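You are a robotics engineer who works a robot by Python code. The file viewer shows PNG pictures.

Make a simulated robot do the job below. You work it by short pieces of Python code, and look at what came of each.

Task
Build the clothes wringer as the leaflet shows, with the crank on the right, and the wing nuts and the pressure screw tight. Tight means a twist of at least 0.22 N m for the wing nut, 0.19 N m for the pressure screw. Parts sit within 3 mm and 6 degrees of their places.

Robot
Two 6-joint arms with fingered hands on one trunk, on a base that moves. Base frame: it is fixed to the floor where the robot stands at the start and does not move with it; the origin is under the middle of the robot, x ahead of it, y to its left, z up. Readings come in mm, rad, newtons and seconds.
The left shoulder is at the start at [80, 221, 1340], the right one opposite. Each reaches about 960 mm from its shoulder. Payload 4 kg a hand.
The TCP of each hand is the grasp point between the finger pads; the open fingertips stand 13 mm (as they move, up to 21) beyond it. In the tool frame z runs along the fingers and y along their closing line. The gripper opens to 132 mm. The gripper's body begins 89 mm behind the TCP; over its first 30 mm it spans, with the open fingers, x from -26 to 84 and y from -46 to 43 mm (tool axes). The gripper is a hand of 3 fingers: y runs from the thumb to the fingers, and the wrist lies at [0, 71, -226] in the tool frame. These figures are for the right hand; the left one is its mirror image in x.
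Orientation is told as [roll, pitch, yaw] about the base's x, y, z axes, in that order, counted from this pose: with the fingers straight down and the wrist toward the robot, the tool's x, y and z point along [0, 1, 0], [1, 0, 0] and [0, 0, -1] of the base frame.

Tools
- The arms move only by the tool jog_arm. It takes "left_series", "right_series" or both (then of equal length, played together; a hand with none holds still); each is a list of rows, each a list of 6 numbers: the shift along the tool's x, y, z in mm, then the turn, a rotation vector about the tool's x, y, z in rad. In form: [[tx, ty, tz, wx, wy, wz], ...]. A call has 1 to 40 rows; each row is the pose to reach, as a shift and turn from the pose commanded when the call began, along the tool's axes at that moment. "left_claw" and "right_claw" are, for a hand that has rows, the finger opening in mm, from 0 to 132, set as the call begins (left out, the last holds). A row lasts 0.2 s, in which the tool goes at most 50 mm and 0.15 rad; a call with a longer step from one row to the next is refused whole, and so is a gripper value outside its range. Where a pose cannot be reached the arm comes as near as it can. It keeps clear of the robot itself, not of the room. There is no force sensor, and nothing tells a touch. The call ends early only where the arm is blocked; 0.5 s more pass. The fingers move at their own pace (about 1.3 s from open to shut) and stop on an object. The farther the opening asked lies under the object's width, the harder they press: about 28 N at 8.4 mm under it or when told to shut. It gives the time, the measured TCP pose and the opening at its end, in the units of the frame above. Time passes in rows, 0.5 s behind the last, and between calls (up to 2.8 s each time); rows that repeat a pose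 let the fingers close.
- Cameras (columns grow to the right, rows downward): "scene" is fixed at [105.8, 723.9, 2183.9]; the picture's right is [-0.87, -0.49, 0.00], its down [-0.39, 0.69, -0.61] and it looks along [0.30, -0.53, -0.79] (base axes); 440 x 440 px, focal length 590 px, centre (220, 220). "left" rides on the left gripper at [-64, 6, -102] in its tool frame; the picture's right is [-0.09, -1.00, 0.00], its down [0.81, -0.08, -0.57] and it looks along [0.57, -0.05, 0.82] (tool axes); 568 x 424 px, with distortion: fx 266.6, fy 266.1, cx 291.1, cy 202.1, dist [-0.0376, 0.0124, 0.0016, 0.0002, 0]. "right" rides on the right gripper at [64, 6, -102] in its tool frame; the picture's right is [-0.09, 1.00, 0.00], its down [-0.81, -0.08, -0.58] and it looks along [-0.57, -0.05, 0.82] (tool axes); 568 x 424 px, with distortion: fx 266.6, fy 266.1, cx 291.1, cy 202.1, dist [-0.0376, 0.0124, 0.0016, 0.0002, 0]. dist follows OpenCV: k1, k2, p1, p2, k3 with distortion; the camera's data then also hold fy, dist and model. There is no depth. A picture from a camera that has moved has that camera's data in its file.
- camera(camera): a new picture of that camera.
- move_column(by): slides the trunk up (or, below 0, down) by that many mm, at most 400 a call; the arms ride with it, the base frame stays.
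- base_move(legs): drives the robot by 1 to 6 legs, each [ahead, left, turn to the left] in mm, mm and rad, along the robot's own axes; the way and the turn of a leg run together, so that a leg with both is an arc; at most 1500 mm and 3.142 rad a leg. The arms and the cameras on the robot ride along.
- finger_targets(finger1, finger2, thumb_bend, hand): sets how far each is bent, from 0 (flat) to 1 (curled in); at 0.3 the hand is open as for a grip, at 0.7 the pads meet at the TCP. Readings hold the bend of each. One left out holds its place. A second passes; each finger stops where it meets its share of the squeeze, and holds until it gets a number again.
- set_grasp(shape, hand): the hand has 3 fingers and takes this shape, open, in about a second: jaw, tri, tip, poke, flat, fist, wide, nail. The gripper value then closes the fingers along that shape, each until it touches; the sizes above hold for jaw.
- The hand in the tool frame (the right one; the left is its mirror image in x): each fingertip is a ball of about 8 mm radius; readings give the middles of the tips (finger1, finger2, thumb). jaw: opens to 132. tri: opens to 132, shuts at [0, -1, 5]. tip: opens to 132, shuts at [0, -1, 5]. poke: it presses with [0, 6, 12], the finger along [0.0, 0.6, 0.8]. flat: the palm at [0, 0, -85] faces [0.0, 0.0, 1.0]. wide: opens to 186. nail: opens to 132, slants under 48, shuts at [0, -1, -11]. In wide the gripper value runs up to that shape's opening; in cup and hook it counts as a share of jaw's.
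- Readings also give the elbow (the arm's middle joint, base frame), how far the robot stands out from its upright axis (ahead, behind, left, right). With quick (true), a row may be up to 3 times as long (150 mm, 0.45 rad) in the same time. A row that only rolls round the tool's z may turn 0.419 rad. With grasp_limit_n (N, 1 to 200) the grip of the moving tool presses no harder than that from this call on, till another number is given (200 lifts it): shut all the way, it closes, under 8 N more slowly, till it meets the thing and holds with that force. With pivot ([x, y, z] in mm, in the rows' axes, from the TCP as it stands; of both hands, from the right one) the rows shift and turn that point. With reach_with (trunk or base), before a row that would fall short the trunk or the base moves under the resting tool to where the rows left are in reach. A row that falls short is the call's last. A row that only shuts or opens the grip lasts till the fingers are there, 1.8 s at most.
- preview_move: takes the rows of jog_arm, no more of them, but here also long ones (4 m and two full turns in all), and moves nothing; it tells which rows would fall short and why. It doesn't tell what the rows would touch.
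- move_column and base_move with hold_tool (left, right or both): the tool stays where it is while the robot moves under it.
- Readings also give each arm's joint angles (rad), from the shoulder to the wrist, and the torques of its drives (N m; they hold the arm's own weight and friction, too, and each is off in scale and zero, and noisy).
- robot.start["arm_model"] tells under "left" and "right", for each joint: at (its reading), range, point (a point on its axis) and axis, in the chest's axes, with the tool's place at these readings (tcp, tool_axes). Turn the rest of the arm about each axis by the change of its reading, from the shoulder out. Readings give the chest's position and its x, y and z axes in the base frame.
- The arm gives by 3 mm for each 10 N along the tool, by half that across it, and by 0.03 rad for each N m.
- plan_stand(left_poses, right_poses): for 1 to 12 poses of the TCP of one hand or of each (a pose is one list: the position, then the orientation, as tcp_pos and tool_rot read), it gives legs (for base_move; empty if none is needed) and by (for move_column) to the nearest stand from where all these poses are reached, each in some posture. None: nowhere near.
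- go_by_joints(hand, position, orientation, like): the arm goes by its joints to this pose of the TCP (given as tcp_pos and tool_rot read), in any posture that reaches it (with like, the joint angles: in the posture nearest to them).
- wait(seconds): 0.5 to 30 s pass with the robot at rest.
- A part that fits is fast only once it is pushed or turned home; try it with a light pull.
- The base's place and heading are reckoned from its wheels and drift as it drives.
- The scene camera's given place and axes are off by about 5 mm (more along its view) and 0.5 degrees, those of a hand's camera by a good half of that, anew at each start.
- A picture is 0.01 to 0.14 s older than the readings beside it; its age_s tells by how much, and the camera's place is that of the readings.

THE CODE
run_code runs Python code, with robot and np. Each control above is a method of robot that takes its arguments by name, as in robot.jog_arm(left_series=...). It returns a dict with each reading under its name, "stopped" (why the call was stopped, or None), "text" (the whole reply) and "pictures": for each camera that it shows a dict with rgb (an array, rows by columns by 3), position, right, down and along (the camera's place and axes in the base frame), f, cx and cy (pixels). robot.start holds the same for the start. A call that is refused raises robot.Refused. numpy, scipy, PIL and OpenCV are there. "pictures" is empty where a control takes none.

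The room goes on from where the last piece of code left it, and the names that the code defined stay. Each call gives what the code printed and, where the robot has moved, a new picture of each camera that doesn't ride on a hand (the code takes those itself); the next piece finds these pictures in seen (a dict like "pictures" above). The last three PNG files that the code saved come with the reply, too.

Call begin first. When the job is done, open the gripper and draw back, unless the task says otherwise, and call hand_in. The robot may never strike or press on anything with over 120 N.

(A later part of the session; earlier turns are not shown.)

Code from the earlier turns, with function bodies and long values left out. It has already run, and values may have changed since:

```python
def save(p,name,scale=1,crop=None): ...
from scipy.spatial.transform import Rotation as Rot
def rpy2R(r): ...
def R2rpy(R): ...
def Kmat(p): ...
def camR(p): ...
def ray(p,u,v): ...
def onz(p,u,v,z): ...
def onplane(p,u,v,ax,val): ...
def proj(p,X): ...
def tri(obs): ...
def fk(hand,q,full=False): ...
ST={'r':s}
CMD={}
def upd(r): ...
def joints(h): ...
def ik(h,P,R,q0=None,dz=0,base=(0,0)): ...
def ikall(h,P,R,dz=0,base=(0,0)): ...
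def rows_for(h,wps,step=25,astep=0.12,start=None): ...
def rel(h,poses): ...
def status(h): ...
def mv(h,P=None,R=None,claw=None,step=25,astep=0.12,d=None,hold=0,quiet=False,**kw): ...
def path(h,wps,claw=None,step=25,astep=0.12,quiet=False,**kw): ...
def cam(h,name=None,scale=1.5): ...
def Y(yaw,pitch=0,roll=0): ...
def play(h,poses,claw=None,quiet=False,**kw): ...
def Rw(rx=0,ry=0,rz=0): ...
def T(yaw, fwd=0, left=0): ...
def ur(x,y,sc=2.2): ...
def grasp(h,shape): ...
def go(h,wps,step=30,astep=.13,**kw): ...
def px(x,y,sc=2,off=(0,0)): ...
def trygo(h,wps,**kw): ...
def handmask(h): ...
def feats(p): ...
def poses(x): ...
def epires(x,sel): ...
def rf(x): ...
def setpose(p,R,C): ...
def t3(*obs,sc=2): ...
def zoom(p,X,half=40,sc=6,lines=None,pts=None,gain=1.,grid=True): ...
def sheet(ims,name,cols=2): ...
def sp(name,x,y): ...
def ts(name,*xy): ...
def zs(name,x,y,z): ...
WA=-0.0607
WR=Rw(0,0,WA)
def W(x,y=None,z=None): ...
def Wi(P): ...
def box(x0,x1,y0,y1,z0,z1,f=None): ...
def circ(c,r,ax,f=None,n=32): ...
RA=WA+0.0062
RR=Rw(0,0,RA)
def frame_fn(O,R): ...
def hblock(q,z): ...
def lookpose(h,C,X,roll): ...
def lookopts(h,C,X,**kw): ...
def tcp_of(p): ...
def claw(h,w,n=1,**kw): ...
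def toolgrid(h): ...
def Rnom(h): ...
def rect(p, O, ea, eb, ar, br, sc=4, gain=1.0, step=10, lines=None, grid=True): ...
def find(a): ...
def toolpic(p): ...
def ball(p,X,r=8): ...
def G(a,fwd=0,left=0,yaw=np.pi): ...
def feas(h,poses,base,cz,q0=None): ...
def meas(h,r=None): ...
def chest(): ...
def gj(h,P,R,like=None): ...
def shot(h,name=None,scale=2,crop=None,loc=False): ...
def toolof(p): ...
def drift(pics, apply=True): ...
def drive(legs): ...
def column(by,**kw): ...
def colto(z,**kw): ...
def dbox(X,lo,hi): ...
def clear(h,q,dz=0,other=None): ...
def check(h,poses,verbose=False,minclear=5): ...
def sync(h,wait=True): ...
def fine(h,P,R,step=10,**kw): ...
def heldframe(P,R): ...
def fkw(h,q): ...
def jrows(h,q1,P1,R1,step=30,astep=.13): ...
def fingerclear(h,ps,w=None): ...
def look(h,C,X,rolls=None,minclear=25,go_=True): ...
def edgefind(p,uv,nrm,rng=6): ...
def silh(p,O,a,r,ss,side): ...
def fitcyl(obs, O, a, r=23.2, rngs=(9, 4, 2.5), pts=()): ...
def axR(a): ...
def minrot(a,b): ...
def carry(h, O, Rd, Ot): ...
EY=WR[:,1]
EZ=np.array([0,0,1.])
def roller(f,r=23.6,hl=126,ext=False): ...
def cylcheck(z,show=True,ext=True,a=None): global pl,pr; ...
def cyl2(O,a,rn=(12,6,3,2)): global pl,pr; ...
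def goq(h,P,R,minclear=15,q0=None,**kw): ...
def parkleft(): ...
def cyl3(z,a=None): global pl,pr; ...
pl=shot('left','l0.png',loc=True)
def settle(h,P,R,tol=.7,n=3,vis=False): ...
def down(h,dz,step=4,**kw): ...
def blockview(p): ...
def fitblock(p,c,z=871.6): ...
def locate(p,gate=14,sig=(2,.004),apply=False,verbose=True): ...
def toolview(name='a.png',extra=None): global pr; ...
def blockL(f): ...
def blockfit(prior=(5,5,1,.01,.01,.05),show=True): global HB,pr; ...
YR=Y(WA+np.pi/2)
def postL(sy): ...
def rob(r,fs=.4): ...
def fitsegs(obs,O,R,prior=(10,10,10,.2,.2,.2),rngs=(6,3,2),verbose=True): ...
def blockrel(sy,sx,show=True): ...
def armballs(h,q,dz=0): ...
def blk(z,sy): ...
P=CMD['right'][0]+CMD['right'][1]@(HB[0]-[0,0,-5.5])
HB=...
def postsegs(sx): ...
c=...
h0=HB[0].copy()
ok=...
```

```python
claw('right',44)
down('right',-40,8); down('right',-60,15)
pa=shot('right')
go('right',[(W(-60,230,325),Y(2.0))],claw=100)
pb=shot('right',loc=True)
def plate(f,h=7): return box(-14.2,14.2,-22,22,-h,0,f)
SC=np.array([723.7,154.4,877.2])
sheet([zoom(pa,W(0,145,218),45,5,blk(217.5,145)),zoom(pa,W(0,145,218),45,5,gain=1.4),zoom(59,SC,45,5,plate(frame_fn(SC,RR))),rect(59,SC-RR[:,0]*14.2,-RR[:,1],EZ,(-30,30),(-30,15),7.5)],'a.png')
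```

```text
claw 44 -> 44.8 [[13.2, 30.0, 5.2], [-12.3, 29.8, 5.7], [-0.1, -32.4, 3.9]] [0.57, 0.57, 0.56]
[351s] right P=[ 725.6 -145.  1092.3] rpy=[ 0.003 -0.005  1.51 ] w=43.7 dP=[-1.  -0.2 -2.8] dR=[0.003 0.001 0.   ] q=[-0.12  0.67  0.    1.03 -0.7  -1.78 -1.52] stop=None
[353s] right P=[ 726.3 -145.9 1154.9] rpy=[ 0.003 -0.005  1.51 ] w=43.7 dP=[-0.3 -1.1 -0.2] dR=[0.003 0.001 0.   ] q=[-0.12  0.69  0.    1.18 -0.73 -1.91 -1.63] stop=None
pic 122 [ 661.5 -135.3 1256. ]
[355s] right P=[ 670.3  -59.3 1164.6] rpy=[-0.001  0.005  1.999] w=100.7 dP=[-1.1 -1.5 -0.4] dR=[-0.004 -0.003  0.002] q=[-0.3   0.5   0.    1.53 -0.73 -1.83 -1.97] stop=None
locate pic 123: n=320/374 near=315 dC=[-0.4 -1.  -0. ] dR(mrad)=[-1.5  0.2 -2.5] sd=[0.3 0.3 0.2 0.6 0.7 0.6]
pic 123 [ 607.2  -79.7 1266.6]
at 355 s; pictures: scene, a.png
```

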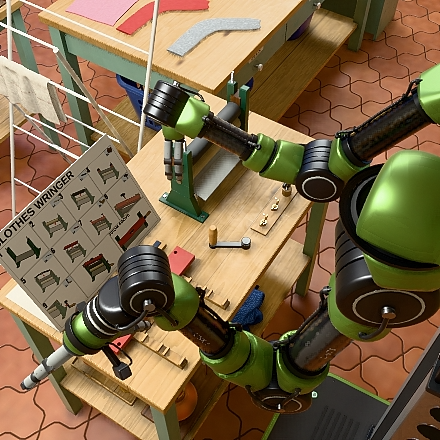

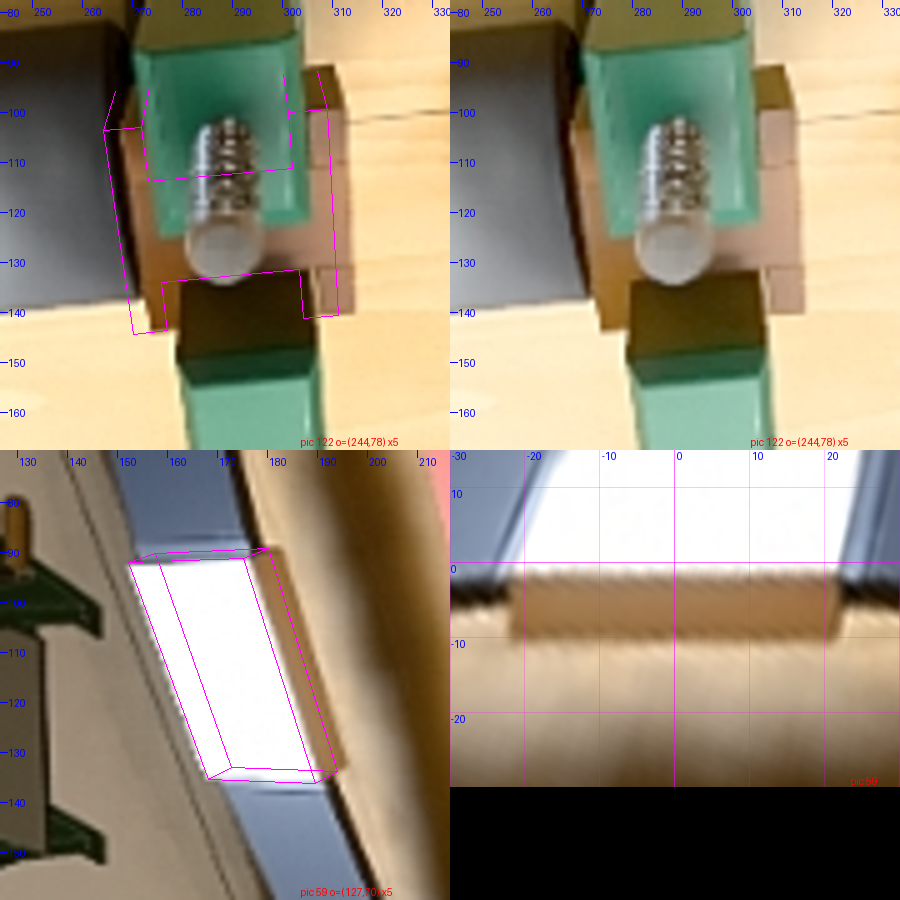

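```python
go('right',[([600,80,1190],G(RA,0,0,2.6))],claw=42)
colto(1400)
Rg=G(RA)
go('right',[(SC+[0,0,50],Rg)],step=20); upd(robot.wait(seconds=.5))
SPR=[((-14.2,-22,0),(14.2,-22,0)),((-14.2,22,0),(14.2,22,0)),((-14.2,-22,0),(-14.2,22,0)),((14.2,-22,0),(14.2,22,0))]
SPRE=[((sx*7,135,-20.5),(sx*7,157.5,-20.5)) for sx in(-1,1)]+[((-7,157.5,-20.5),(7,157.5,-20.5))]+[((sx*13.7,121,-20.5),(sx*13.7,133.5,-20.5)) for sx in(-1,1)]
pr=shot('right',loc=True)
O,R=fitsegs([(pr,SPR)],SC,RR,prior=(3,3,2,.01,.01,.01),rngs=(4,2)); print(O)
f=frame_fn(O,R); zoom(pr,SC+[0,50,0],(90,130),4,[f(s_) for s_ in SPR+SPRE]).save('a.png')
```

```text
[356s] right P=[ 600.5   80.7 1192.4] rpy=[0.    0.001 2.539] w=41.2 dP=[0.5 0.7 2.4] dR=[-0.001 -0.001 -0.004] q=[-0.58  0.43  0.    1.74 -0.66 -1.79 -2.24] stop=None
None [46.0, 71.3, 1399.3] [-652.0, 188.0]
[362s] right P=[723.1 155.7 926.2] rpy=[0.002 0.    3.085] w=44.2 dP=[-0.6  1.3 -1. ] dR=[-0.002  0.     0.001] q=[-0.53  0.68  0.    1.07 -0.4  -1.16 -2.51] stop=None
locate pic 124: n=25/59 near=23 dC=[ 0.1 -1.  -0. ] dR(mrad)=[ 1.2 -0.9  0.3] sd=[0.3 0.2 0.3 1.  1.9 0.9]
pic 124 [ 712.    89.6 1027.8]
fit: shift [-0.4  0.6 -1.2] turn [-0.01  -0.003  0.002] med res 0.35
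[723.312 154.997 875.992]
at 363 s; pictures: scene, a.png
```

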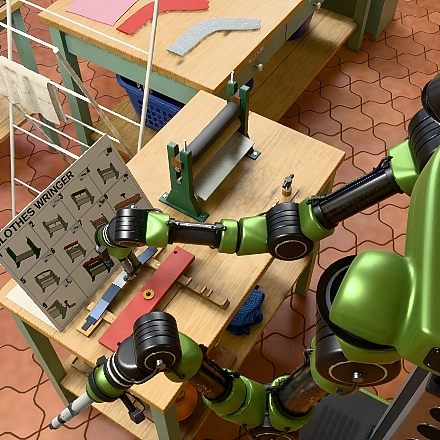

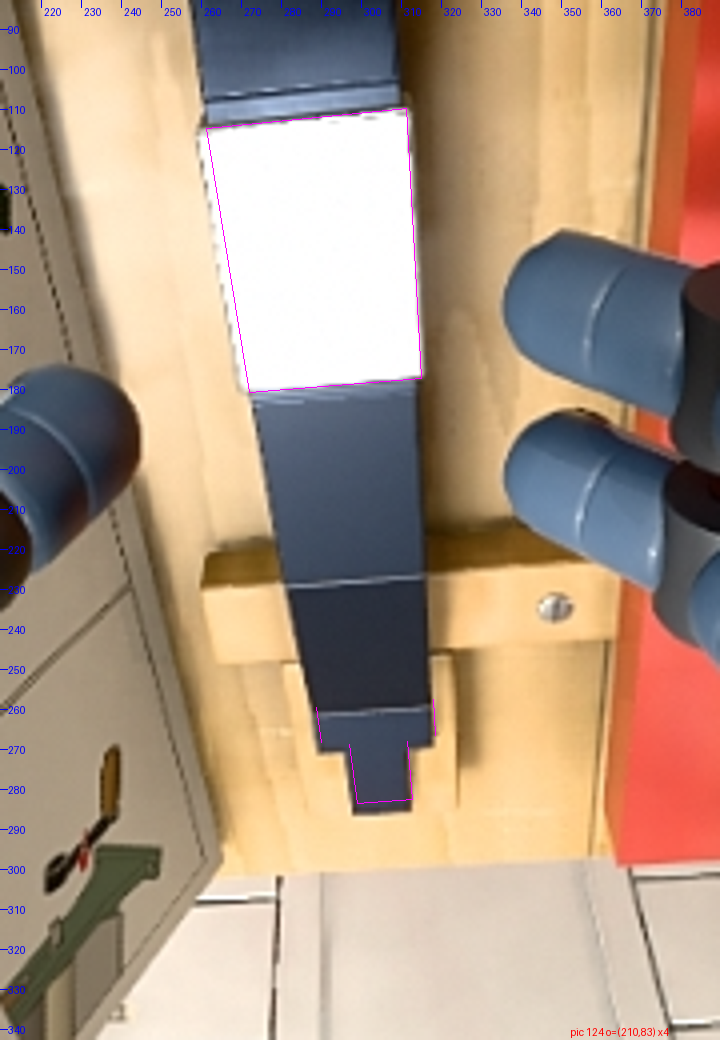

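```python
SPR=[((-14.8,-22,0),(14.8,-22,0)),((-14.8,22,0),(14.8,22,0)),((-14.8,-22,0),(-14.8,22,0)),((14.8,-22,0),(14.8,22,0))]
SPRB=[((sx*13.7,26,-3.2),(sx*13.7,72,-9)) for sx in(-1,1)]
Pt,Rt=toolof(pr); SC=np.array([723.7,155.,876.8]); HS=(Rt.T@(SC-Pt),Rt.T@RR); print(HS[0])
tgt=np.array([0,0,-0.6])
mv('right',d=CMD['right'][1]@(HS[0]-tgt),step=5,hold=2,quiet=True); HS=(tgt.copy(),HS[1])
def partfit(H,segs,prior,show=(0,0,0),half=(80,130),sc=3,rngs=(6,3,2),extra=[]):
    global pr
    pr=shot('right'); q=toolpic(pr); H=fitsegs([(q,segs)],*H,prior=prior,rngs=rngs)
    print('in tool',H[0].round(1),'axes x,y',H[1][:,0].round(3),H[1][:,1].round(3))
    f=frame_fn(*H); sheet([zoom(q,f(show),half,sc,[f(s_) for s_ in segs+extra]),zoom(q,f(show),half,sc,gain=1.3)],'a.png')
    return H
for i in range(3):
    HS=partfit(HS,SPR,(3,3,1.5,.003,.003,.01),show=(0,30,0),extra=SPRE); e=HS[0]-tgt; status('right')
    if np.linalg.norm(e)<1: break
    mv('right',d=CMD['right'][1]@e*.9,step=1.5,hold=3,quiet=True); HS=(HS[0]-e*.9,HS[1])
```

```text
[-0.654 -0.379 49.606]
pic 125 [712.4  92.  975.8]
fit: shift [ 0.2  1.1 -0.1] turn [-0.001 -0.     0.001] med res 0.08
in tool [-1.1 -0.2 -0.5] axes x,y [-0.003 -1.     0.002] [-1.     0.003  0.003]
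[365s] right P=[724.2 155.2 876.2] rpy=[0.    0.001 3.085] w=44.2 dP=[ 0.1  0.2 -0.8] dR=[-0.    -0.001  0.001] q=[-0.53  0.68  0.    0.91 -0.43 -1.02 -2.44] stop=None
pic 126 [712.7  91.9 975.5]
fit: shift [ 0.1 -0.2  0. ] turn [-0.001 -0.     0.003] med res 0.32
in tool [ 0.1 -0.2 -0.6] axes x,y [-0.006 -1.     0.002] [-1.     0.006  0.004]
[366s] right P=[723.9 157.  875.6] rpy=[0.    0.001 3.085] w=44.2 dP=[-0.4  1.1 -1.3] dR=[-0.    -0.001  0.001] q=[-0.53  0.69  0.    0.91 -0.43 -1.02 -2.43] stop=None
at 366 s; pictures: scene, a.png
```

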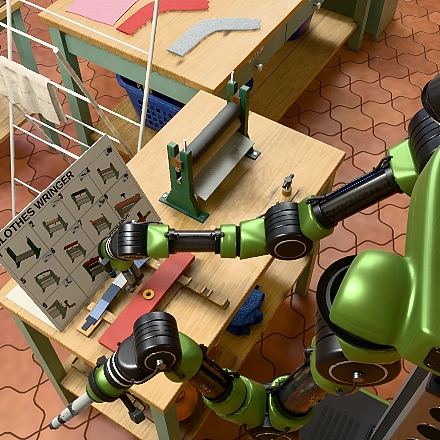

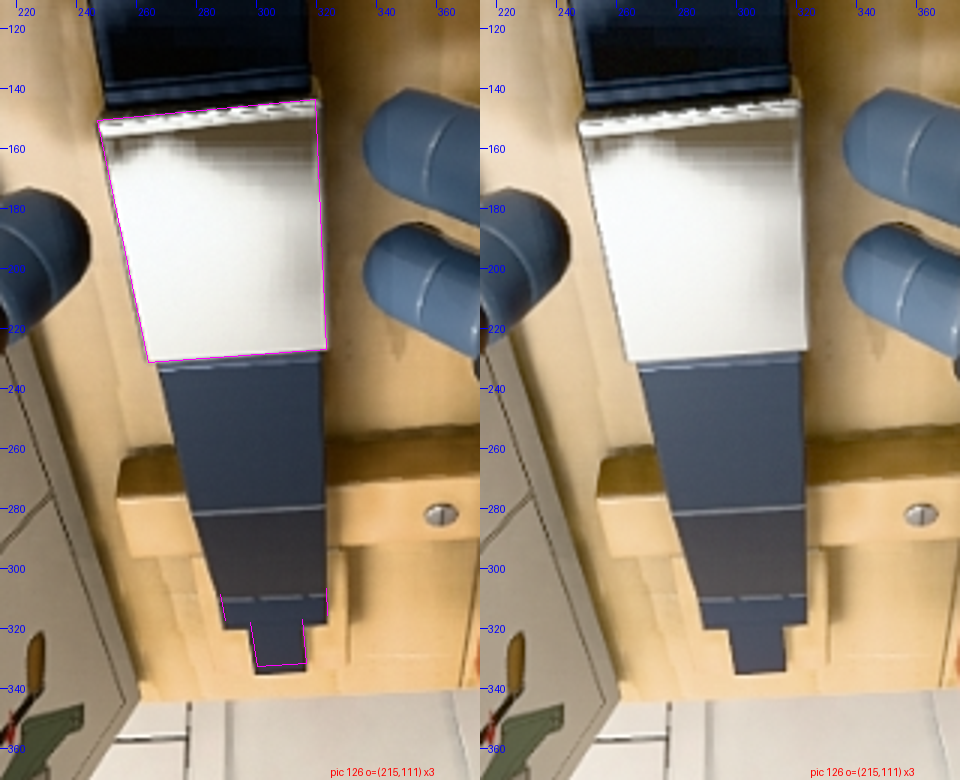

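```python
SPRE=[((sx*7,136,-19),(sx*7,158.3,-19)) for sx in(-1,1)]+[((-7,158.3,-19),(7,158.3,-19))]+[((sx*13.9,121,-19),(sx*13.9,133.8,-19)) for sx in(-1,1)]+[((sx*7,133.8,-19),(sx*13.9,133.8,-19)) for sx in(-1,1)]
HS=partfit(HS,SPR+SPRE,(3,3,1.5,.003,.02,.02),show=(0,30,0),rngs=(3,2)); HS0=HS
claw('right',0,grasp_limit_n=6); upd(robot.wait(seconds=.5))
claw('right',0,grasp_limit_n=13); upd(robot.wait(seconds=.5)); print(ST['r']['right_width'])
HS=partfit(HS,SPR+SPRE,(3,3,3,.05,.05,.03),show=(0,30,0))
if ST['r']['right_width']>22:
    down('right',-15,3); HS=partfit(HS,SPR+SPRE,(3,3,3,.05,.05,.03),show=(0,30,0),rngs=(9,4,2))
```

```text
pic 127 [712.7  91.9 975.5]
fit: shift [-0.  -0.1  0.2] turn [ 0.003 -0.009 -0.002] med res 0.37
in tool [ 0.2 -0.1 -0.8] axes x,y [-0.003 -1.    -0.007] [-1.     0.003  0.001]
claw 0 -> 28.9 [[11.4, 22.6, 5.3], [-11.5, 22.4, 4.8], [0.4, -22.5, 3.1]] [0.62, 0.62, 0.61]
claw 0 -> 28.0 [[11.8, 21.0, 4.9], [-12.2, 20.2, 4.9], [0.0, -22.2, 3.7]] [0.62, 0.62, 0.61]
27.6
pic 128 [712.8  92.1 975.3]
fit: shift [-0.  -0.3  0.2] turn [ 0.001 -0.005  0.001] med res 0.33
in tool [ 0.5 -0.1 -1. ] axes x,y [-0.004 -1.    -0.012] [-1.     0.004  0.   ]
[371s] right P=[723.7 156.4 890.7] rpy=[0.    0.001 3.085] w=27.8 dP=[-0.6  0.5 -1.2] dR=[-0.    -0.001  0.001] q=[-0.53  0.68  0.    0.96 -0.42 -1.07 -2.46] stop=None
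pic 129 [712.9  90.9 992.1]
fit: shift [-0.2 -0.1 -0.4] turn [ 0.006 -0.013  0.   ] med res 0.35
in tool [ 0.5  0.1 -0.6] axes x,y [-0.005 -1.    -0.025] [-1.     0.005 -0.006]
at 371 s; pictures: scene, a.png
```

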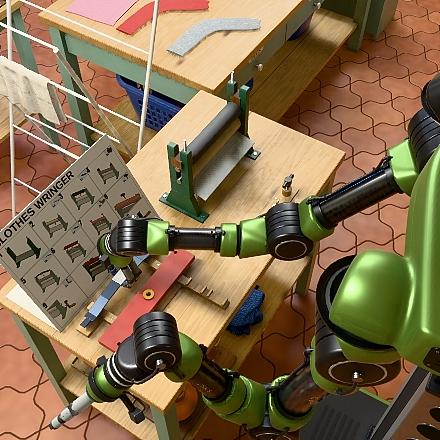

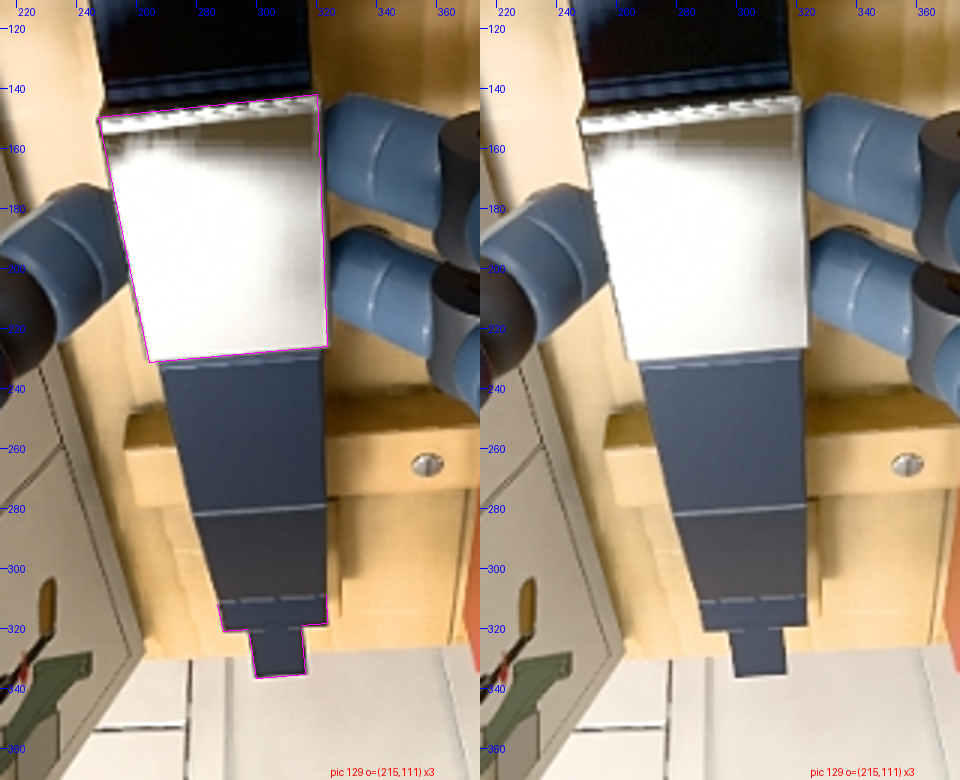

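```python
go('right',[(CMD['right'][0]+[-10,0,60],None),([600,140,1060],G(WA))],step=15)
colto(1510)
print(feas('right',[(W(-110,0,325),G(WA)),(W(0,0,325),G(WA)),(W(0,0,240),G(WA))],(0,-335),1510))
go('right',[([600,60,1165],G(WA))],step=15)
HS=partfit(HS,SPR+SPRE,(3,3,3,.05,.05,.03),show=(0,30,0),rngs=(9,4,2))
drive([[0,-335,0]])
pa=shot('right'); pb=shot('left'); drift([pa,pb])
HS=partfit(HS,SPR+SPRE,(3,3,3,.05,.05,.03),show=(0,30,0),rngs=(9,4,2))
```

```text
[374s] right P=[ 599.6  141.  1056.9] rpy=[0.    0.002 3.083] w=27.8 dP=[-0.4  1.  -3.1] dR=[-0.    -0.002  0.005] q=[-0.63  0.5   0.    1.78 -0.42 -1.69 -2.64] stop=None
None [47.8, 70.3, 1510.2] [-763.0, 77.0]
['0.23/1.9', '0.21/1.5', '0.26/1.4']
[379s] right P=[ 599.5   59.8 1165.4] rpy=[0.    0.    3.075] w=27.8 dP=[-0.5 -0.2  0.4] dR=[ 0.    -0.    -0.003] q=[-0.49  0.41  0.    1.94 -0.35 -1.71 -2.75] stop=None
pic 130 [ 588.    -4.  1267.1]
fit: shift [ 0.2 -0.  -0.3] turn [ 0.007  0.001 -0.001] med res 0.31
in tool [ 0.6 -0.1 -0.3] axes x,y [-0.003 -1.    -0.024] [-1.     0.004 -0.013]
None [41.3, -268.4, 0.006] [620.0, 290.0, 512.0, 318.0]
pic 131 [ 587.5 -339.4 1267.6]
pic 132 [ 403.7  163.5 1291.6]
locate pic 131: n=113/193 near=71 dC=[ 1.7 -1.2 -0.7] dR(mrad)=[1.  1.1 0.2] sd=[0.4 0.3 0.5 0.9 0.7 0.4]
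locate pic 132: n=261/347 near=249 dC=[ 2.4 -1.9  0.8] dR(mrad)=[-1.3 -0.   2.6] sd=[0.5 0.4 0.4 0.6 1.1 0.6]
drift at (600,-200): [ 2.096 -1.461  0.725] res [ 0.5 -0.3  0.2 -0.5  0.3 -0.7]
pic 133 [ 589.7 -340.9 1267.6]
fit: shift [-0.1 -0.1  0.3] turn [-0.002 -0.005  0.001] med res 0.33
in tool [ 0.7 -0.  -0.6] axes x,y [-0.004 -1.    -0.029] [-1.     0.004 -0.012]
at 382 s; pictures: scene, a.png
```

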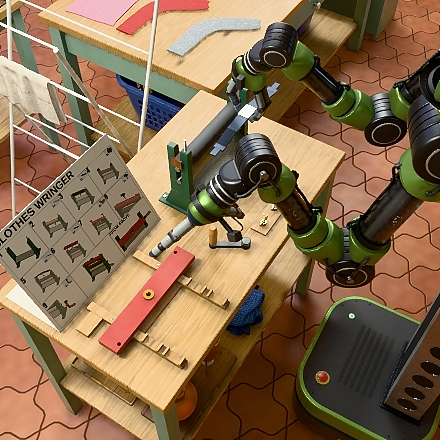

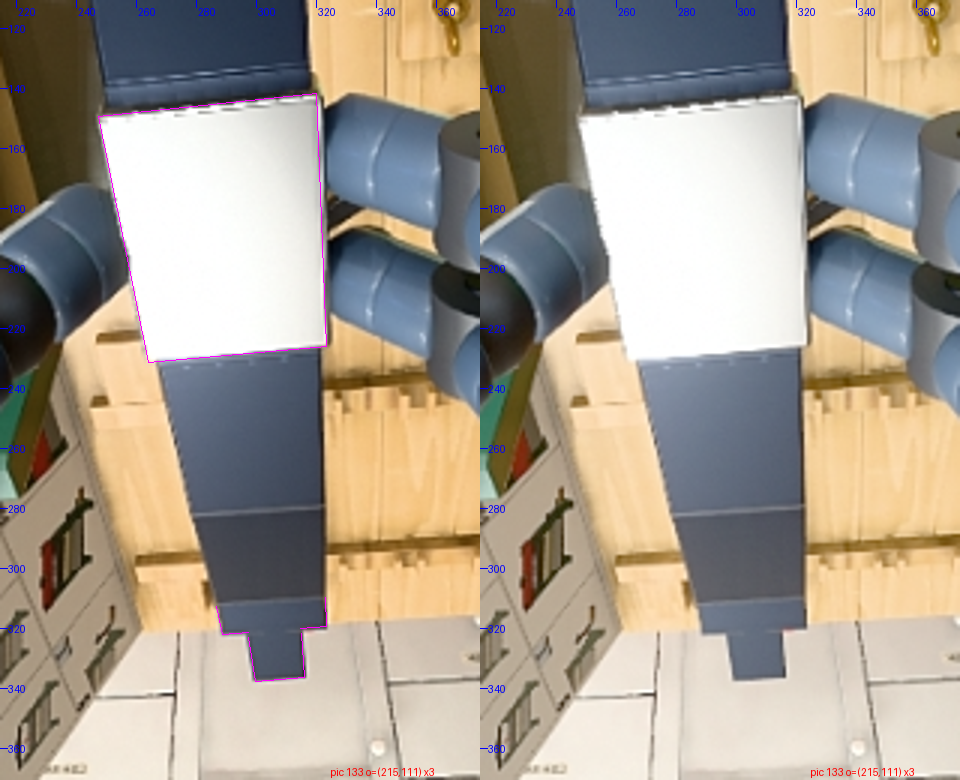

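```python
def place(H,O,Rp):   # tool pose that puts the held part at O with axes Rp
    R=Rp@H[1].T; return np.array(O)-R@H[0],R
P,R=place(HS,W(0,0,326),WR)
go('right',[(P,R)],step=15); settle('right',P,R,tol=1)
look('left',[510,-110,1140],W(0,120,255))
go('right',[(CMD['right'][0]-EZ*46,None)],step=5,quiet=True); upd(robot.wait(seconds=.5))
def sprcheck():
    global HS,pl
    HS=partfit(HS,SPR+SPRE,(3,3,3,.03,.03,.03),show=(0,30,0),rngs=(4,2)); locate(pr,apply=True); pl=shot('left',loc=True)
    Pt,Rt=toolof(pr); O=Pt+Rt@HS[0]; Rp=Rt@HS[1]; f=frame_fn(O,Rp)
    print('centre',Wi(O).round(1),'L tongue',Wi(f((0,145,-19))).round(1),'R tongue',Wi(f((0,-145,-19))).round(1),'rot',Rot.from_matrix(WR.T@Rp).as_rotvec().round(3))
    SL_=[f(s_) for s_ in SPRE]; zz=int(Wi(f((0,145,-19)))[2])
    sheet([zoom(pr,f((0,140,-19)),(40,40),7,SL_+postL(145),gain=1.3),zoom(pr,f((0,140,-19)),(40,40),7,gain=1.3),rect(pl,W(0,0,0),-EY,EZ,(-175,-105),(zz-35,zz+35),8,1.5,lines=SL_+postL(145),grid=False),rect(pl,W(0,0,0),-EY,EZ,(-175,-105),(zz-35,zz+35),8,1.5)],'a.png')
    return O,Rp
O,Rp=sprcheck()
```

```text
[384s] right P=[ 717.1 -292.1 1166.1] rpy=[ 0.009 -0.032  3.079] w=27.8 dP=[-0.2 -1.7  0.7] dR=[0.003 0.003 0.005] q=[-0.36  0.65  0.    1.52 -0.27 -1.55 -2.8 ] stop=None
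settle 0 [0.3 1.2 0.1] [-0.002 -0.001 -0.005]
look roll 2.62 [ 626. -146. 1113.] (41, 'arm')
[388s] left P=[ 625.7 -145.9 1112.2] rpy=[ 0.767 -0.455 -1.808] w=185.2 dP=[-0.1 -0.1 -0.4] dR=[-0.001  0.     0.004] q=[-0.16  0.01  0.    2.13 -0.3  -1.52 -1.3 ] stop=None
pic 134 [ 708.4 -352.8 1220.2]
fit: shift [ 0.  -0.2  0.2] turn [ 0.025 -0.01  -0.005] med res 0.44
in tool [ 0.8 -0.  -0.8] axes x,y [ 0.002 -0.999 -0.04 ] [-0.999 -0.    -0.037]
locate pic 134: n=85/134 near=71 dC=[-2.2 -2.   0.1] dR(mrad)=[ 1.7  0.1 -1.6] sd=[0.3 0.3 0.3 0.7 0.6 0.5]
locate pic 135: n=127/163 near=120 dC=[-1.7  0.7 -0. ] dR(mrad)=[-1.1  0.2 -0.9] sd=[0.3 0.4 0.4 0.8 1.2 1. ]
pic 135 [ 509.1 -110.4 1139.7]
centre [ -3.   -0.8 279. ] L tongue [ -2.6 144.7 264.4] R tongue [  -3.1 -145.2  255.7] rot [ 0.03  -0.009 -0.002]
at 391 s; pictures: scene, a.png
```

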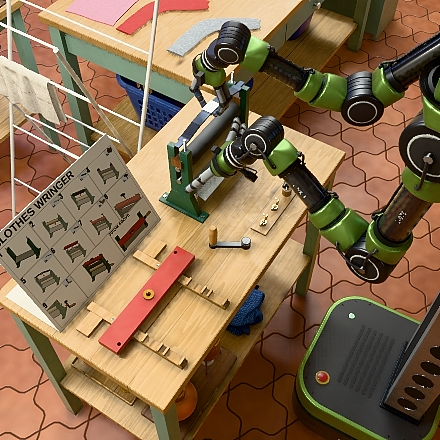

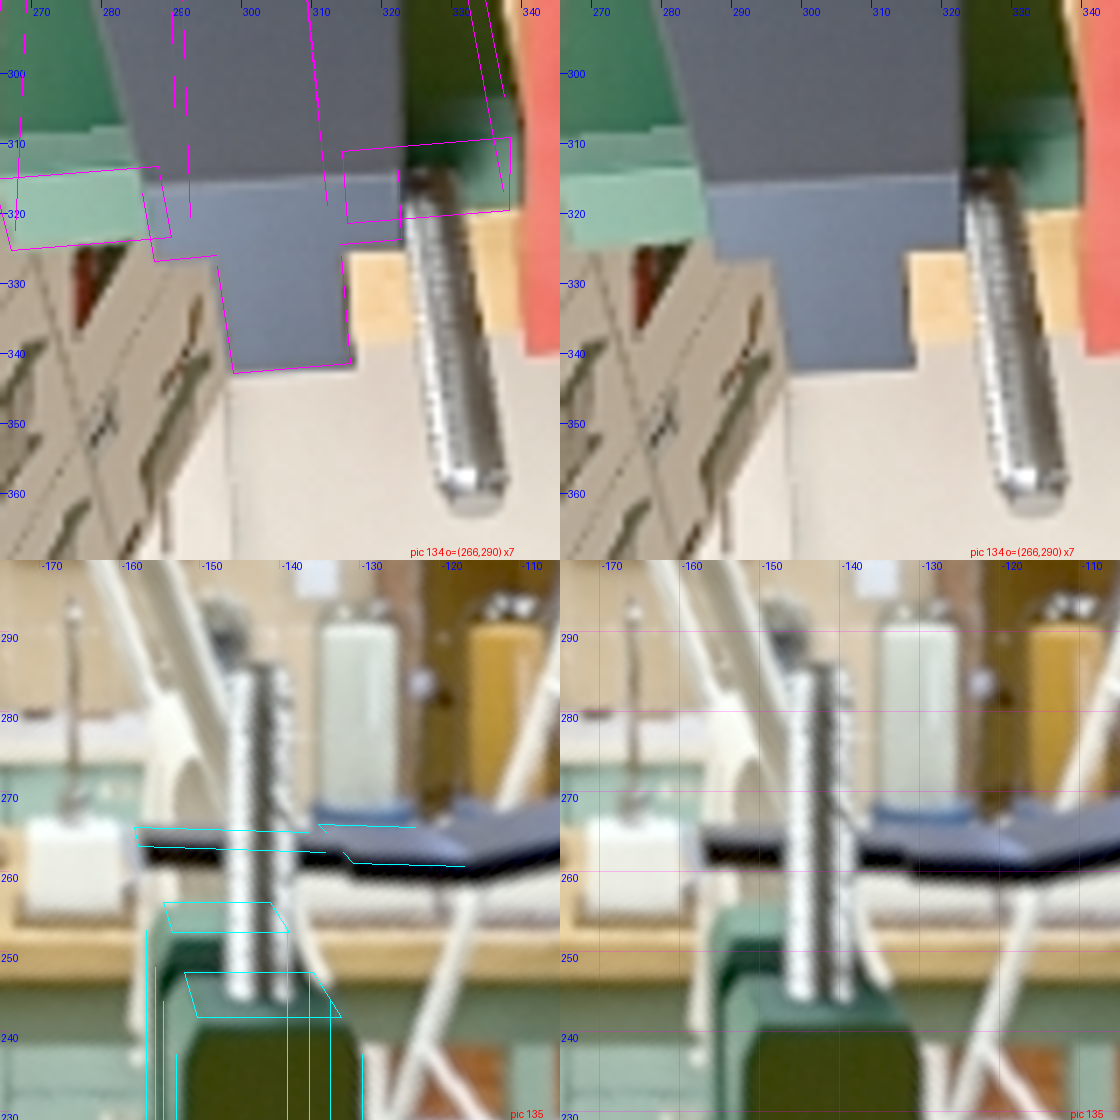

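```python
def correct(h,O,Rp,Ot,Rt_=None,gain=1.,step=2,hold=3):
    Rt_=WR if Rt_ is None else Rt_
    Rd=Rot.from_rotvec(gain*Rot.from_matrix(Rt_@Rp.T).as_rotvec()).as_matrix(); Pt,_=toolof(pr); P,R=CMD[h]
    P=P+gain*(np.array(Ot)-O)+(Rd-np.eye(3))@(Pt-O)
    play(h,rows_for(h,[(P,Rd@R)],step,.012)+[(P,Rd@R)]*hold,quiet=True)
correct('right',O,Rp,W(0,0.2,275))
O,Rp=sprcheck()
```

```text
pic 136 [ 711.9 -350.4 1218.7]
fit: shift [-0.   0.3 -0.5] turn [-0.012  0.     0.006] med res 0.34
in tool [ 0.6 -0.  -0.4] axes x,y [-0.004 -0.999 -0.039] [-1.     0.005 -0.025]
locate pic 136: n=67/95 near=57 dC=[-0.5 -0.6  0.3] dR(mrad)=[-0.2  0.9 -0.8] sd=[0.4 0.3 0.3 0.8 0.7 0.6]
locate pic 137: n=133/169 near=126 dC=[-1.7  0.7  0. ] dR(mrad)=[-1.   0.1 -1. ] sd=[0.3 0.4 0.4 0.9 1.2 1. ]
pic 137 [ 509.1 -110.4 1139.7]
centre [  0.8   0.5 275.3] L tongue [  0.1 145.2 254.6] R tongue [   1.5 -144.8  258. ] rot [-0.012  0.002  0.005]
at 392 s; pictures: scene, a.png
```

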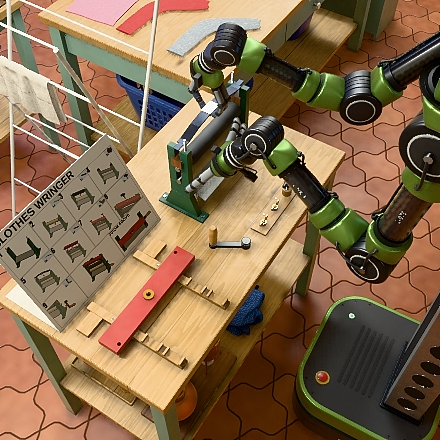

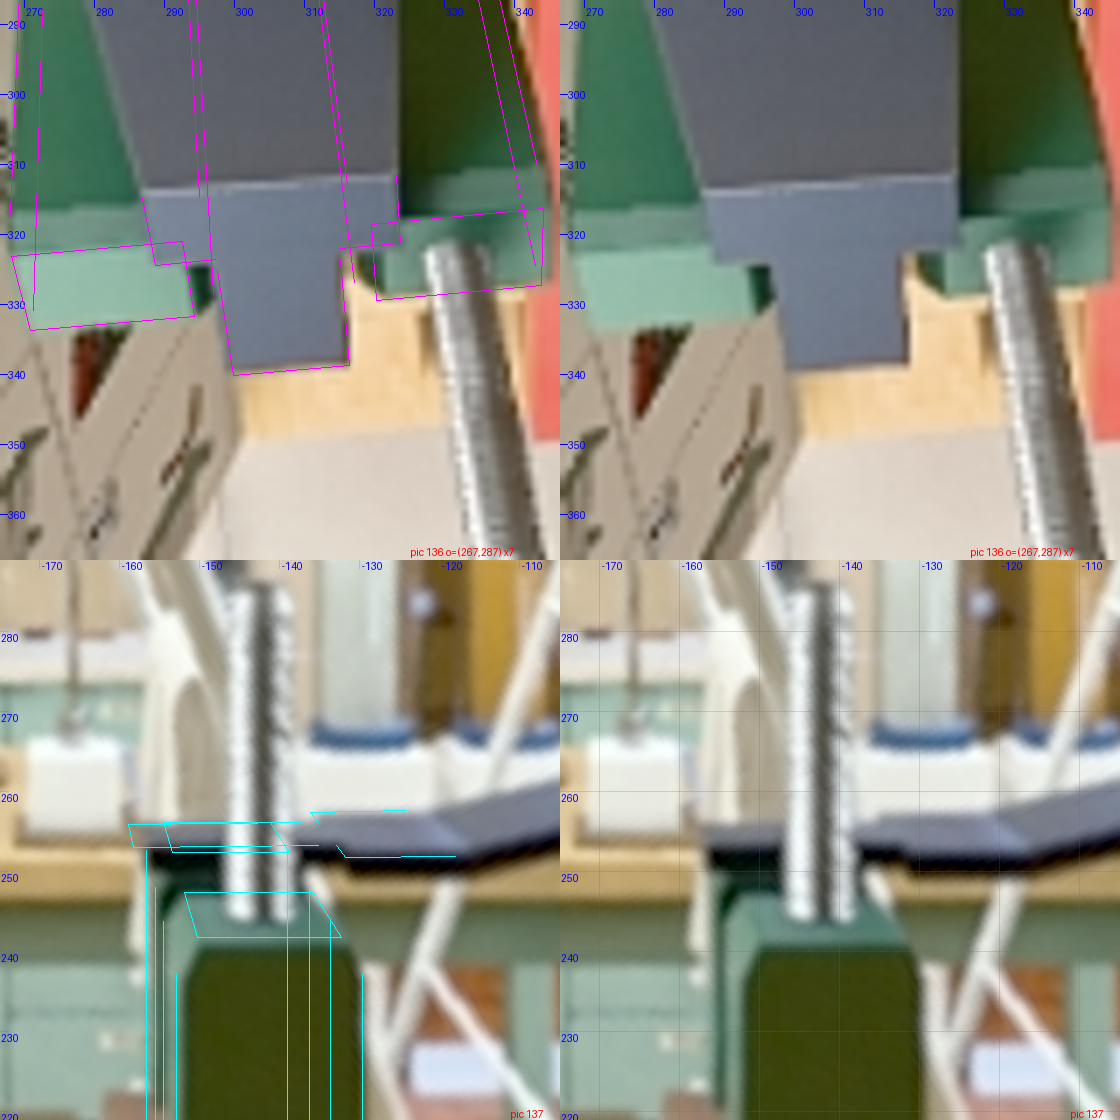

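```python
correct('right',O,Rp,W(0,0.8,274),gain=.8)
down('right',16,2,quiet=True); O,Rp=sprcheck()
rv=Rot.from_matrix(WR.T@Rp).as_rotvec()
if abs(rv[0])<.05:
    down('right',Wi(O)[2]-239.5,2,quiet=True); O,Rp=sprcheck()
```

```text
pic 138 [ 710.1 -351.6 1201.1]
fit: shift [-0.1 -0.1  0.2] turn [ 0.006 -0.004  0.009] med res 0.35
in tool [ 0.6  0.1 -0.6] axes x,y [-0.014 -0.999 -0.044] [-0.999  0.015 -0.03 ]
locate pic 138: n=50/87 near=45 dC=[-0.6 -1.3  0.3] dR(mrad)=[ 2.1 -0.2 -0. ] sd=[0.5 0.4 0.3 0.9 0.9 0.7]
locate pic 139: n=132/172 near=126 dC=[-1.6  0.8 -0.1] dR(mrad)=[-0.7  0.1 -0.9] sd=[0.3 0.4 0.4 0.9 1.2 1.1]
pic 139 [ 509.2 -110.3 1139.6]
centre [  0.2  -1.  258.3] L tongue [ -0.4 144.  239.4] R tongue [   1.2 -146.   239.3] rot [ 0.001 -0.009  0.005]
pic 140 [ 711.  -350.1 1183.8]
fit: shift [-0.  -0.1  0.3] turn [-0.001  0.002 -0.001] med res 0.34
in tool [ 0.7  0.1 -0.8] axes x,y [-0.013 -0.999 -0.041] [-0.999  0.014 -0.03 ]
locate pic 140: n=48/79 near=45 dC=[-1.7 -0.6 -1. ] dR(mrad)=[0.6 1.1 0.5] sd=[0.5 0.4 0.3 1.  0.9 0.7]
locate pic 141: n=139/172 near=130 dC=[-1.6  0.8 -0. ] dR(mrad)=[-0.8  0.3 -0.9] sd=[0.3 0.4 0.4 0.8 1.1 1. ]
pic 141 [ 508.9 -110.4 1139.9]
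centre [ -0.1   1.  240. ] L tongue [ -0.7 146.  220.8] R tongue [   0.7 -144.   221.1] rot [-0.001 -0.007  0.005]
at 397 s; pictures: scene, a.png
```

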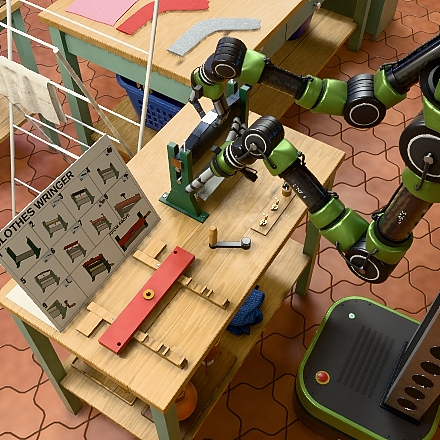

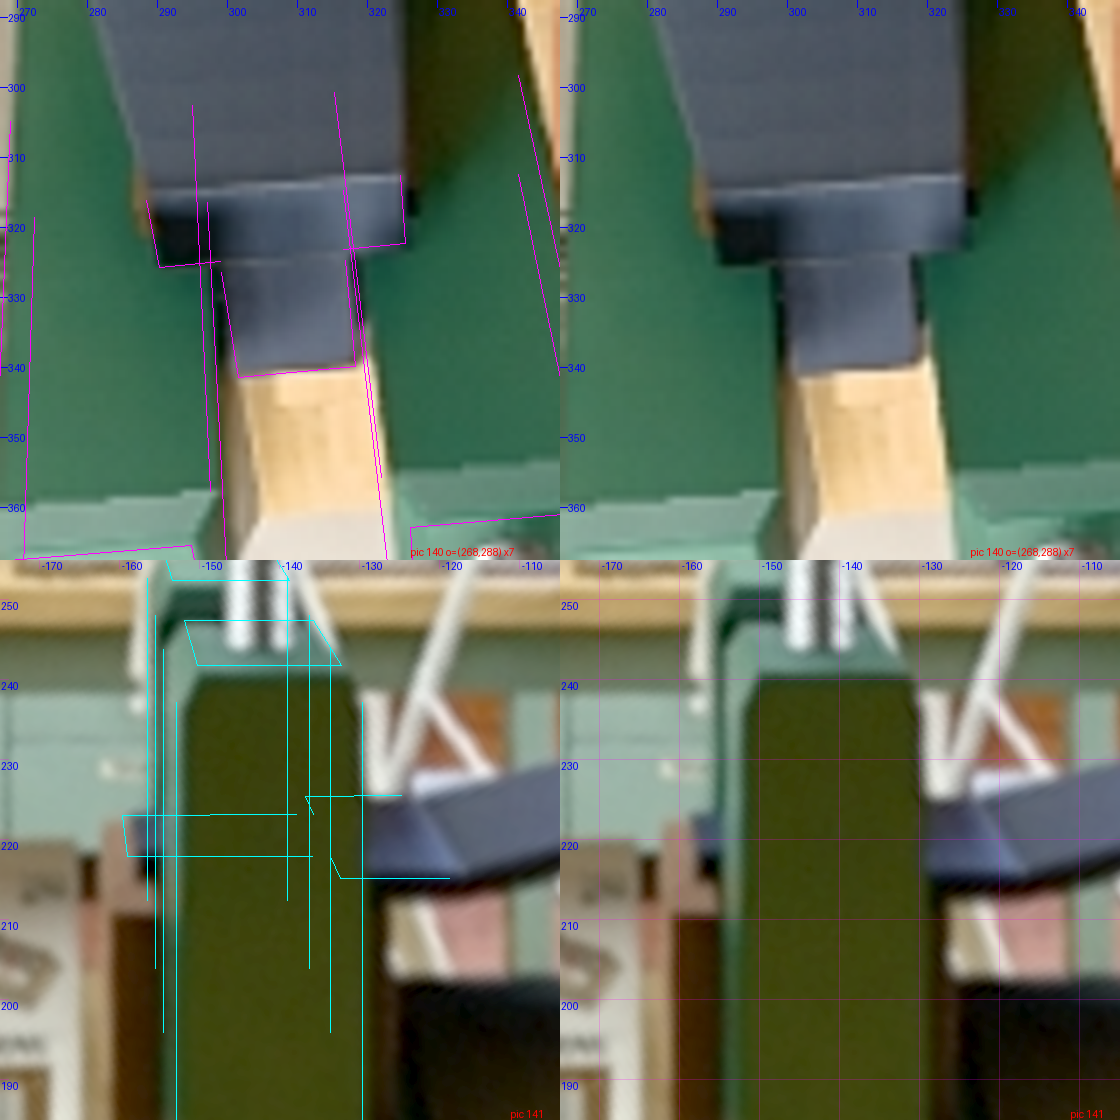

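```python
down('right',.8,1,quiet=True)
claw('right',46)
down('right',-30,8); go('right',[(W(0,0,320),G(WA))],step=15)
pr=shot('right',loc=True)
O,Rp=fitsegs([(pr,SPR+SPRE[2:5])],W(0,0,239.5),WR,prior=(3,3,2,.02,.02,.02),rngs=(4,2)); print(Wi(O),Rot.from_matrix(WR.T@Rp).as_rotvec())
pl=shot('left','l0.png',loc=True)
go('left',[(CMD['left'][0]+[-70,110,40],None)])
goq('left',[500,200,1200],T(-2.0,0.3,0))
go('right',[([570,-290,1165],G(WA))])
drive([[0,335,0]])
pa=shot('right'); pb=shot('left'); drift([pa,pb])
colto(1400)
```

```text
claw 46 -> 46.0 [[12.4, 31.0, 5.1], [-12.2, 30.8, 4.3], [-0.2, -32.5, 4.1]] [0.56, 0.56, 0.56]
[400s] right P=[ 718.4 -288.8 1110.2] rpy=[ 0.033 -0.034  3.069] w=46.3 dP=[-1.4  0.5  1.6] dR=[-0.001 -0.003 -0.002] q=[-0.38  0.6   0.    1.43 -0.3  -1.43 -2.75] stop=None
[401s] right P=[ 717.4 -292.  1157.9] rpy=[0.004 0.    3.079] w=46.5 dP=[ 0.1 -1.  -2.1] dR=[-0.004  0.     0.001] q=[-0.37  0.62  0.    1.54 -0.28 -1.51 -2.79] stop=None
locate pic 142: n=120/159 near=103 dC=[-0.5 -0.9 -0. ] dR(mrad)=[1.4 2.1 0.5] sd=[0.4 0.3 0.3 0.6 0.6 0.5]
pic 142 [ 705.5 -356.3 1260. ]
fit: shift [-0.3  0.8  0.9] turn [-0.005 -0.004  0.   ] med res 0.37
[ -0.318   0.845 240.404] [-0.005 -0.004  0.   ]
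locate pic 143: n=129/170 near=120 dC=[-1.6  0.7  0. ] dR(mrad)=[-1.2  0.2 -0.6] sd=[0.3 0.4 0.4 0.8 1.1 1. ]
pic 143 [ 509.  -110.4 1139.8]
[403s] left P=[ 555.   -35.4 1153.2] rpy=[ 0.768 -0.46  -1.811] w=185.2 dP=[-0.8  0.3  0.6] dR=[-0.006  0.     0.002] q=[ 0.2  -0.1   0.    2.4  -0.08 -1.62 -1.6 ] stop=None
[405s] left P=[ 501.8  198.9 1200.9] rpy=[ 0.277  0.12  -1.985] w=185.2 dP=[ 1.8 -1.1  0.9] dR=[-0.004 -0.001  0.001] q=[ 0.57  0.19  0.    2.35 -0.23 -1.7  -2.6 ] stop=None
[407s] right P=[ 570.3 -290.9 1163.6] rpy=[-0.002  0.     3.078] w=46.5 dP=[ 0.3 -0.9 -1.4] dR=[ 0.002 -0.     0.   ] q=[-0.49  0.33  0.    2.06 -0.35 -1.75 -2.76] stop=None
None [42.7, 70.1, -0.004] [595.0, 290.0, 576.0, 315.0]
pic 144 [ 556.   -22.  1263.7]
pic 145 [ 409.9  557.8 1281.1]
locate pic 144: n=240/356 near=200 dC=[1.  1.8 1. ] dR(mrad)=[ 0.3 -0.9  2.4] sd=[0.3 0.4 0.3 0.9 0.6 0.7]
locate pic 145: n=167/235 near=93 dC=[0.3 1.6 0.9] dR(mrad)=[-0.7  1.4  0.6] sd=[0.6 0.5 0.6 0.7 0.9 0.8]
drift at (600,-200): [1.314 1.823 1.398] res [ 0.1 -0.  -0.4 -0.1  0.   0.3]
None [43.5, 71.4, 1401.5] [-653.0, 187.0]
at 413 s; pictures: scene, l0.png
```

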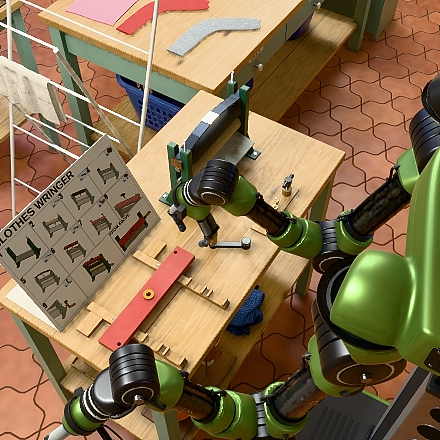

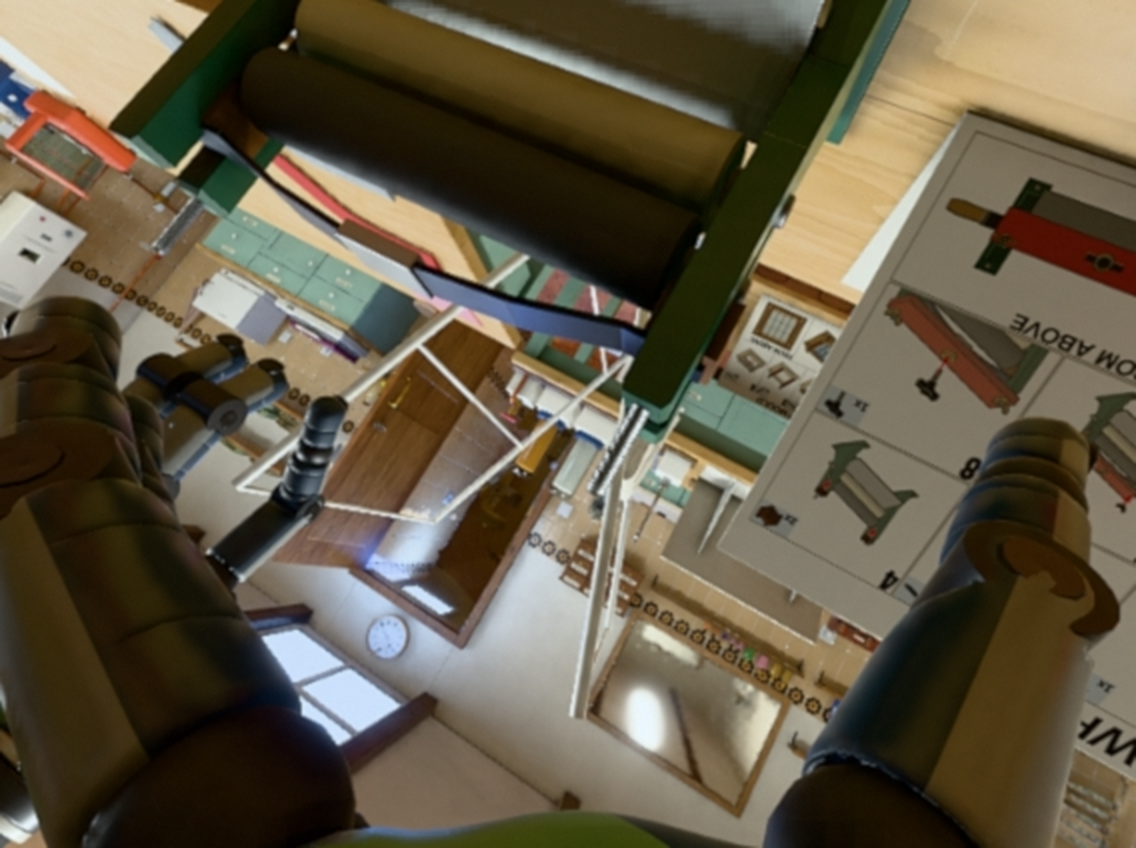

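```python
BC=np.array([638.9,158.9,871.6]); RBr=Rw(0,0,-0.0585); Rg=G(-0.0585)
def csegs(c,r,n=8): 
    t=np.linspace(0,2*np.pi,n+1); r=r*(1+1/np.cos(np.pi/n))/2*0.995; P=np.c_[c[0]+r*np.cos(t),c[1]+r*np.sin(t),np.full(n+1,c[2])]; return list(zip(P[:-1],P[1:]))
BAR=[((sx*28.5,-60,0),(sx*28.5,-25,0)) for sx in(-1,1)]+[((sx*28.5,40,0),(sx*28.5,165,0)) for sx in(-1,1)]+[((-28.5,165,0),(28.5,165,0))]+csegs((-20.7,145,0),4.7)+csegs((0,0,8),14,16)
go('right',[(BC+[0,0,50],Rg)],step=20,claw=70); upd(robot.wait(seconds=.5))
pr=shot('right',loc=True); Pt,Rt=toolof(pr); HR=(Rt.T@(BC-Pt),Rt.T@RBr)
HR=partfit(HR,BAR,(3,3,1,.003,.003,.01),show=(0,45,0),half=(75,130),sc=4,rngs=(4,2))
```

```text
[416s] right P=[640.1 160.  922.5] rpy=[-0.004 -0.003  3.075] w=68.4 dP=[1.2 1.1 0.9] dR=[ 0.004  0.003 -0.003] q=[-0.61  0.47  0.    1.4  -0.43 -1.32 -2.47] stop=None
locate pic 146: n=11/22 near=9 dC=[ 0.6 -1.1  0.8] dR(mrad)=[ 0.   2.4 -0.6] sd=[0.4 0.3 0.3 1.1 1.7 1. ]
pic 146 [ 628.5   95.5 1022.6]
pic 147 [ 628.5   95.5 1022.6]
fit: shift [-0.3  0.1  1.2] turn [-0.006 -0.001  0.003] med res 0.26
in tool [ 1.9  0.9 48.6] axes x,y [-0.008 -1.    -0.003] [-1.     0.008  0.012]
at 416 s; pictures: scene, a.png
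```

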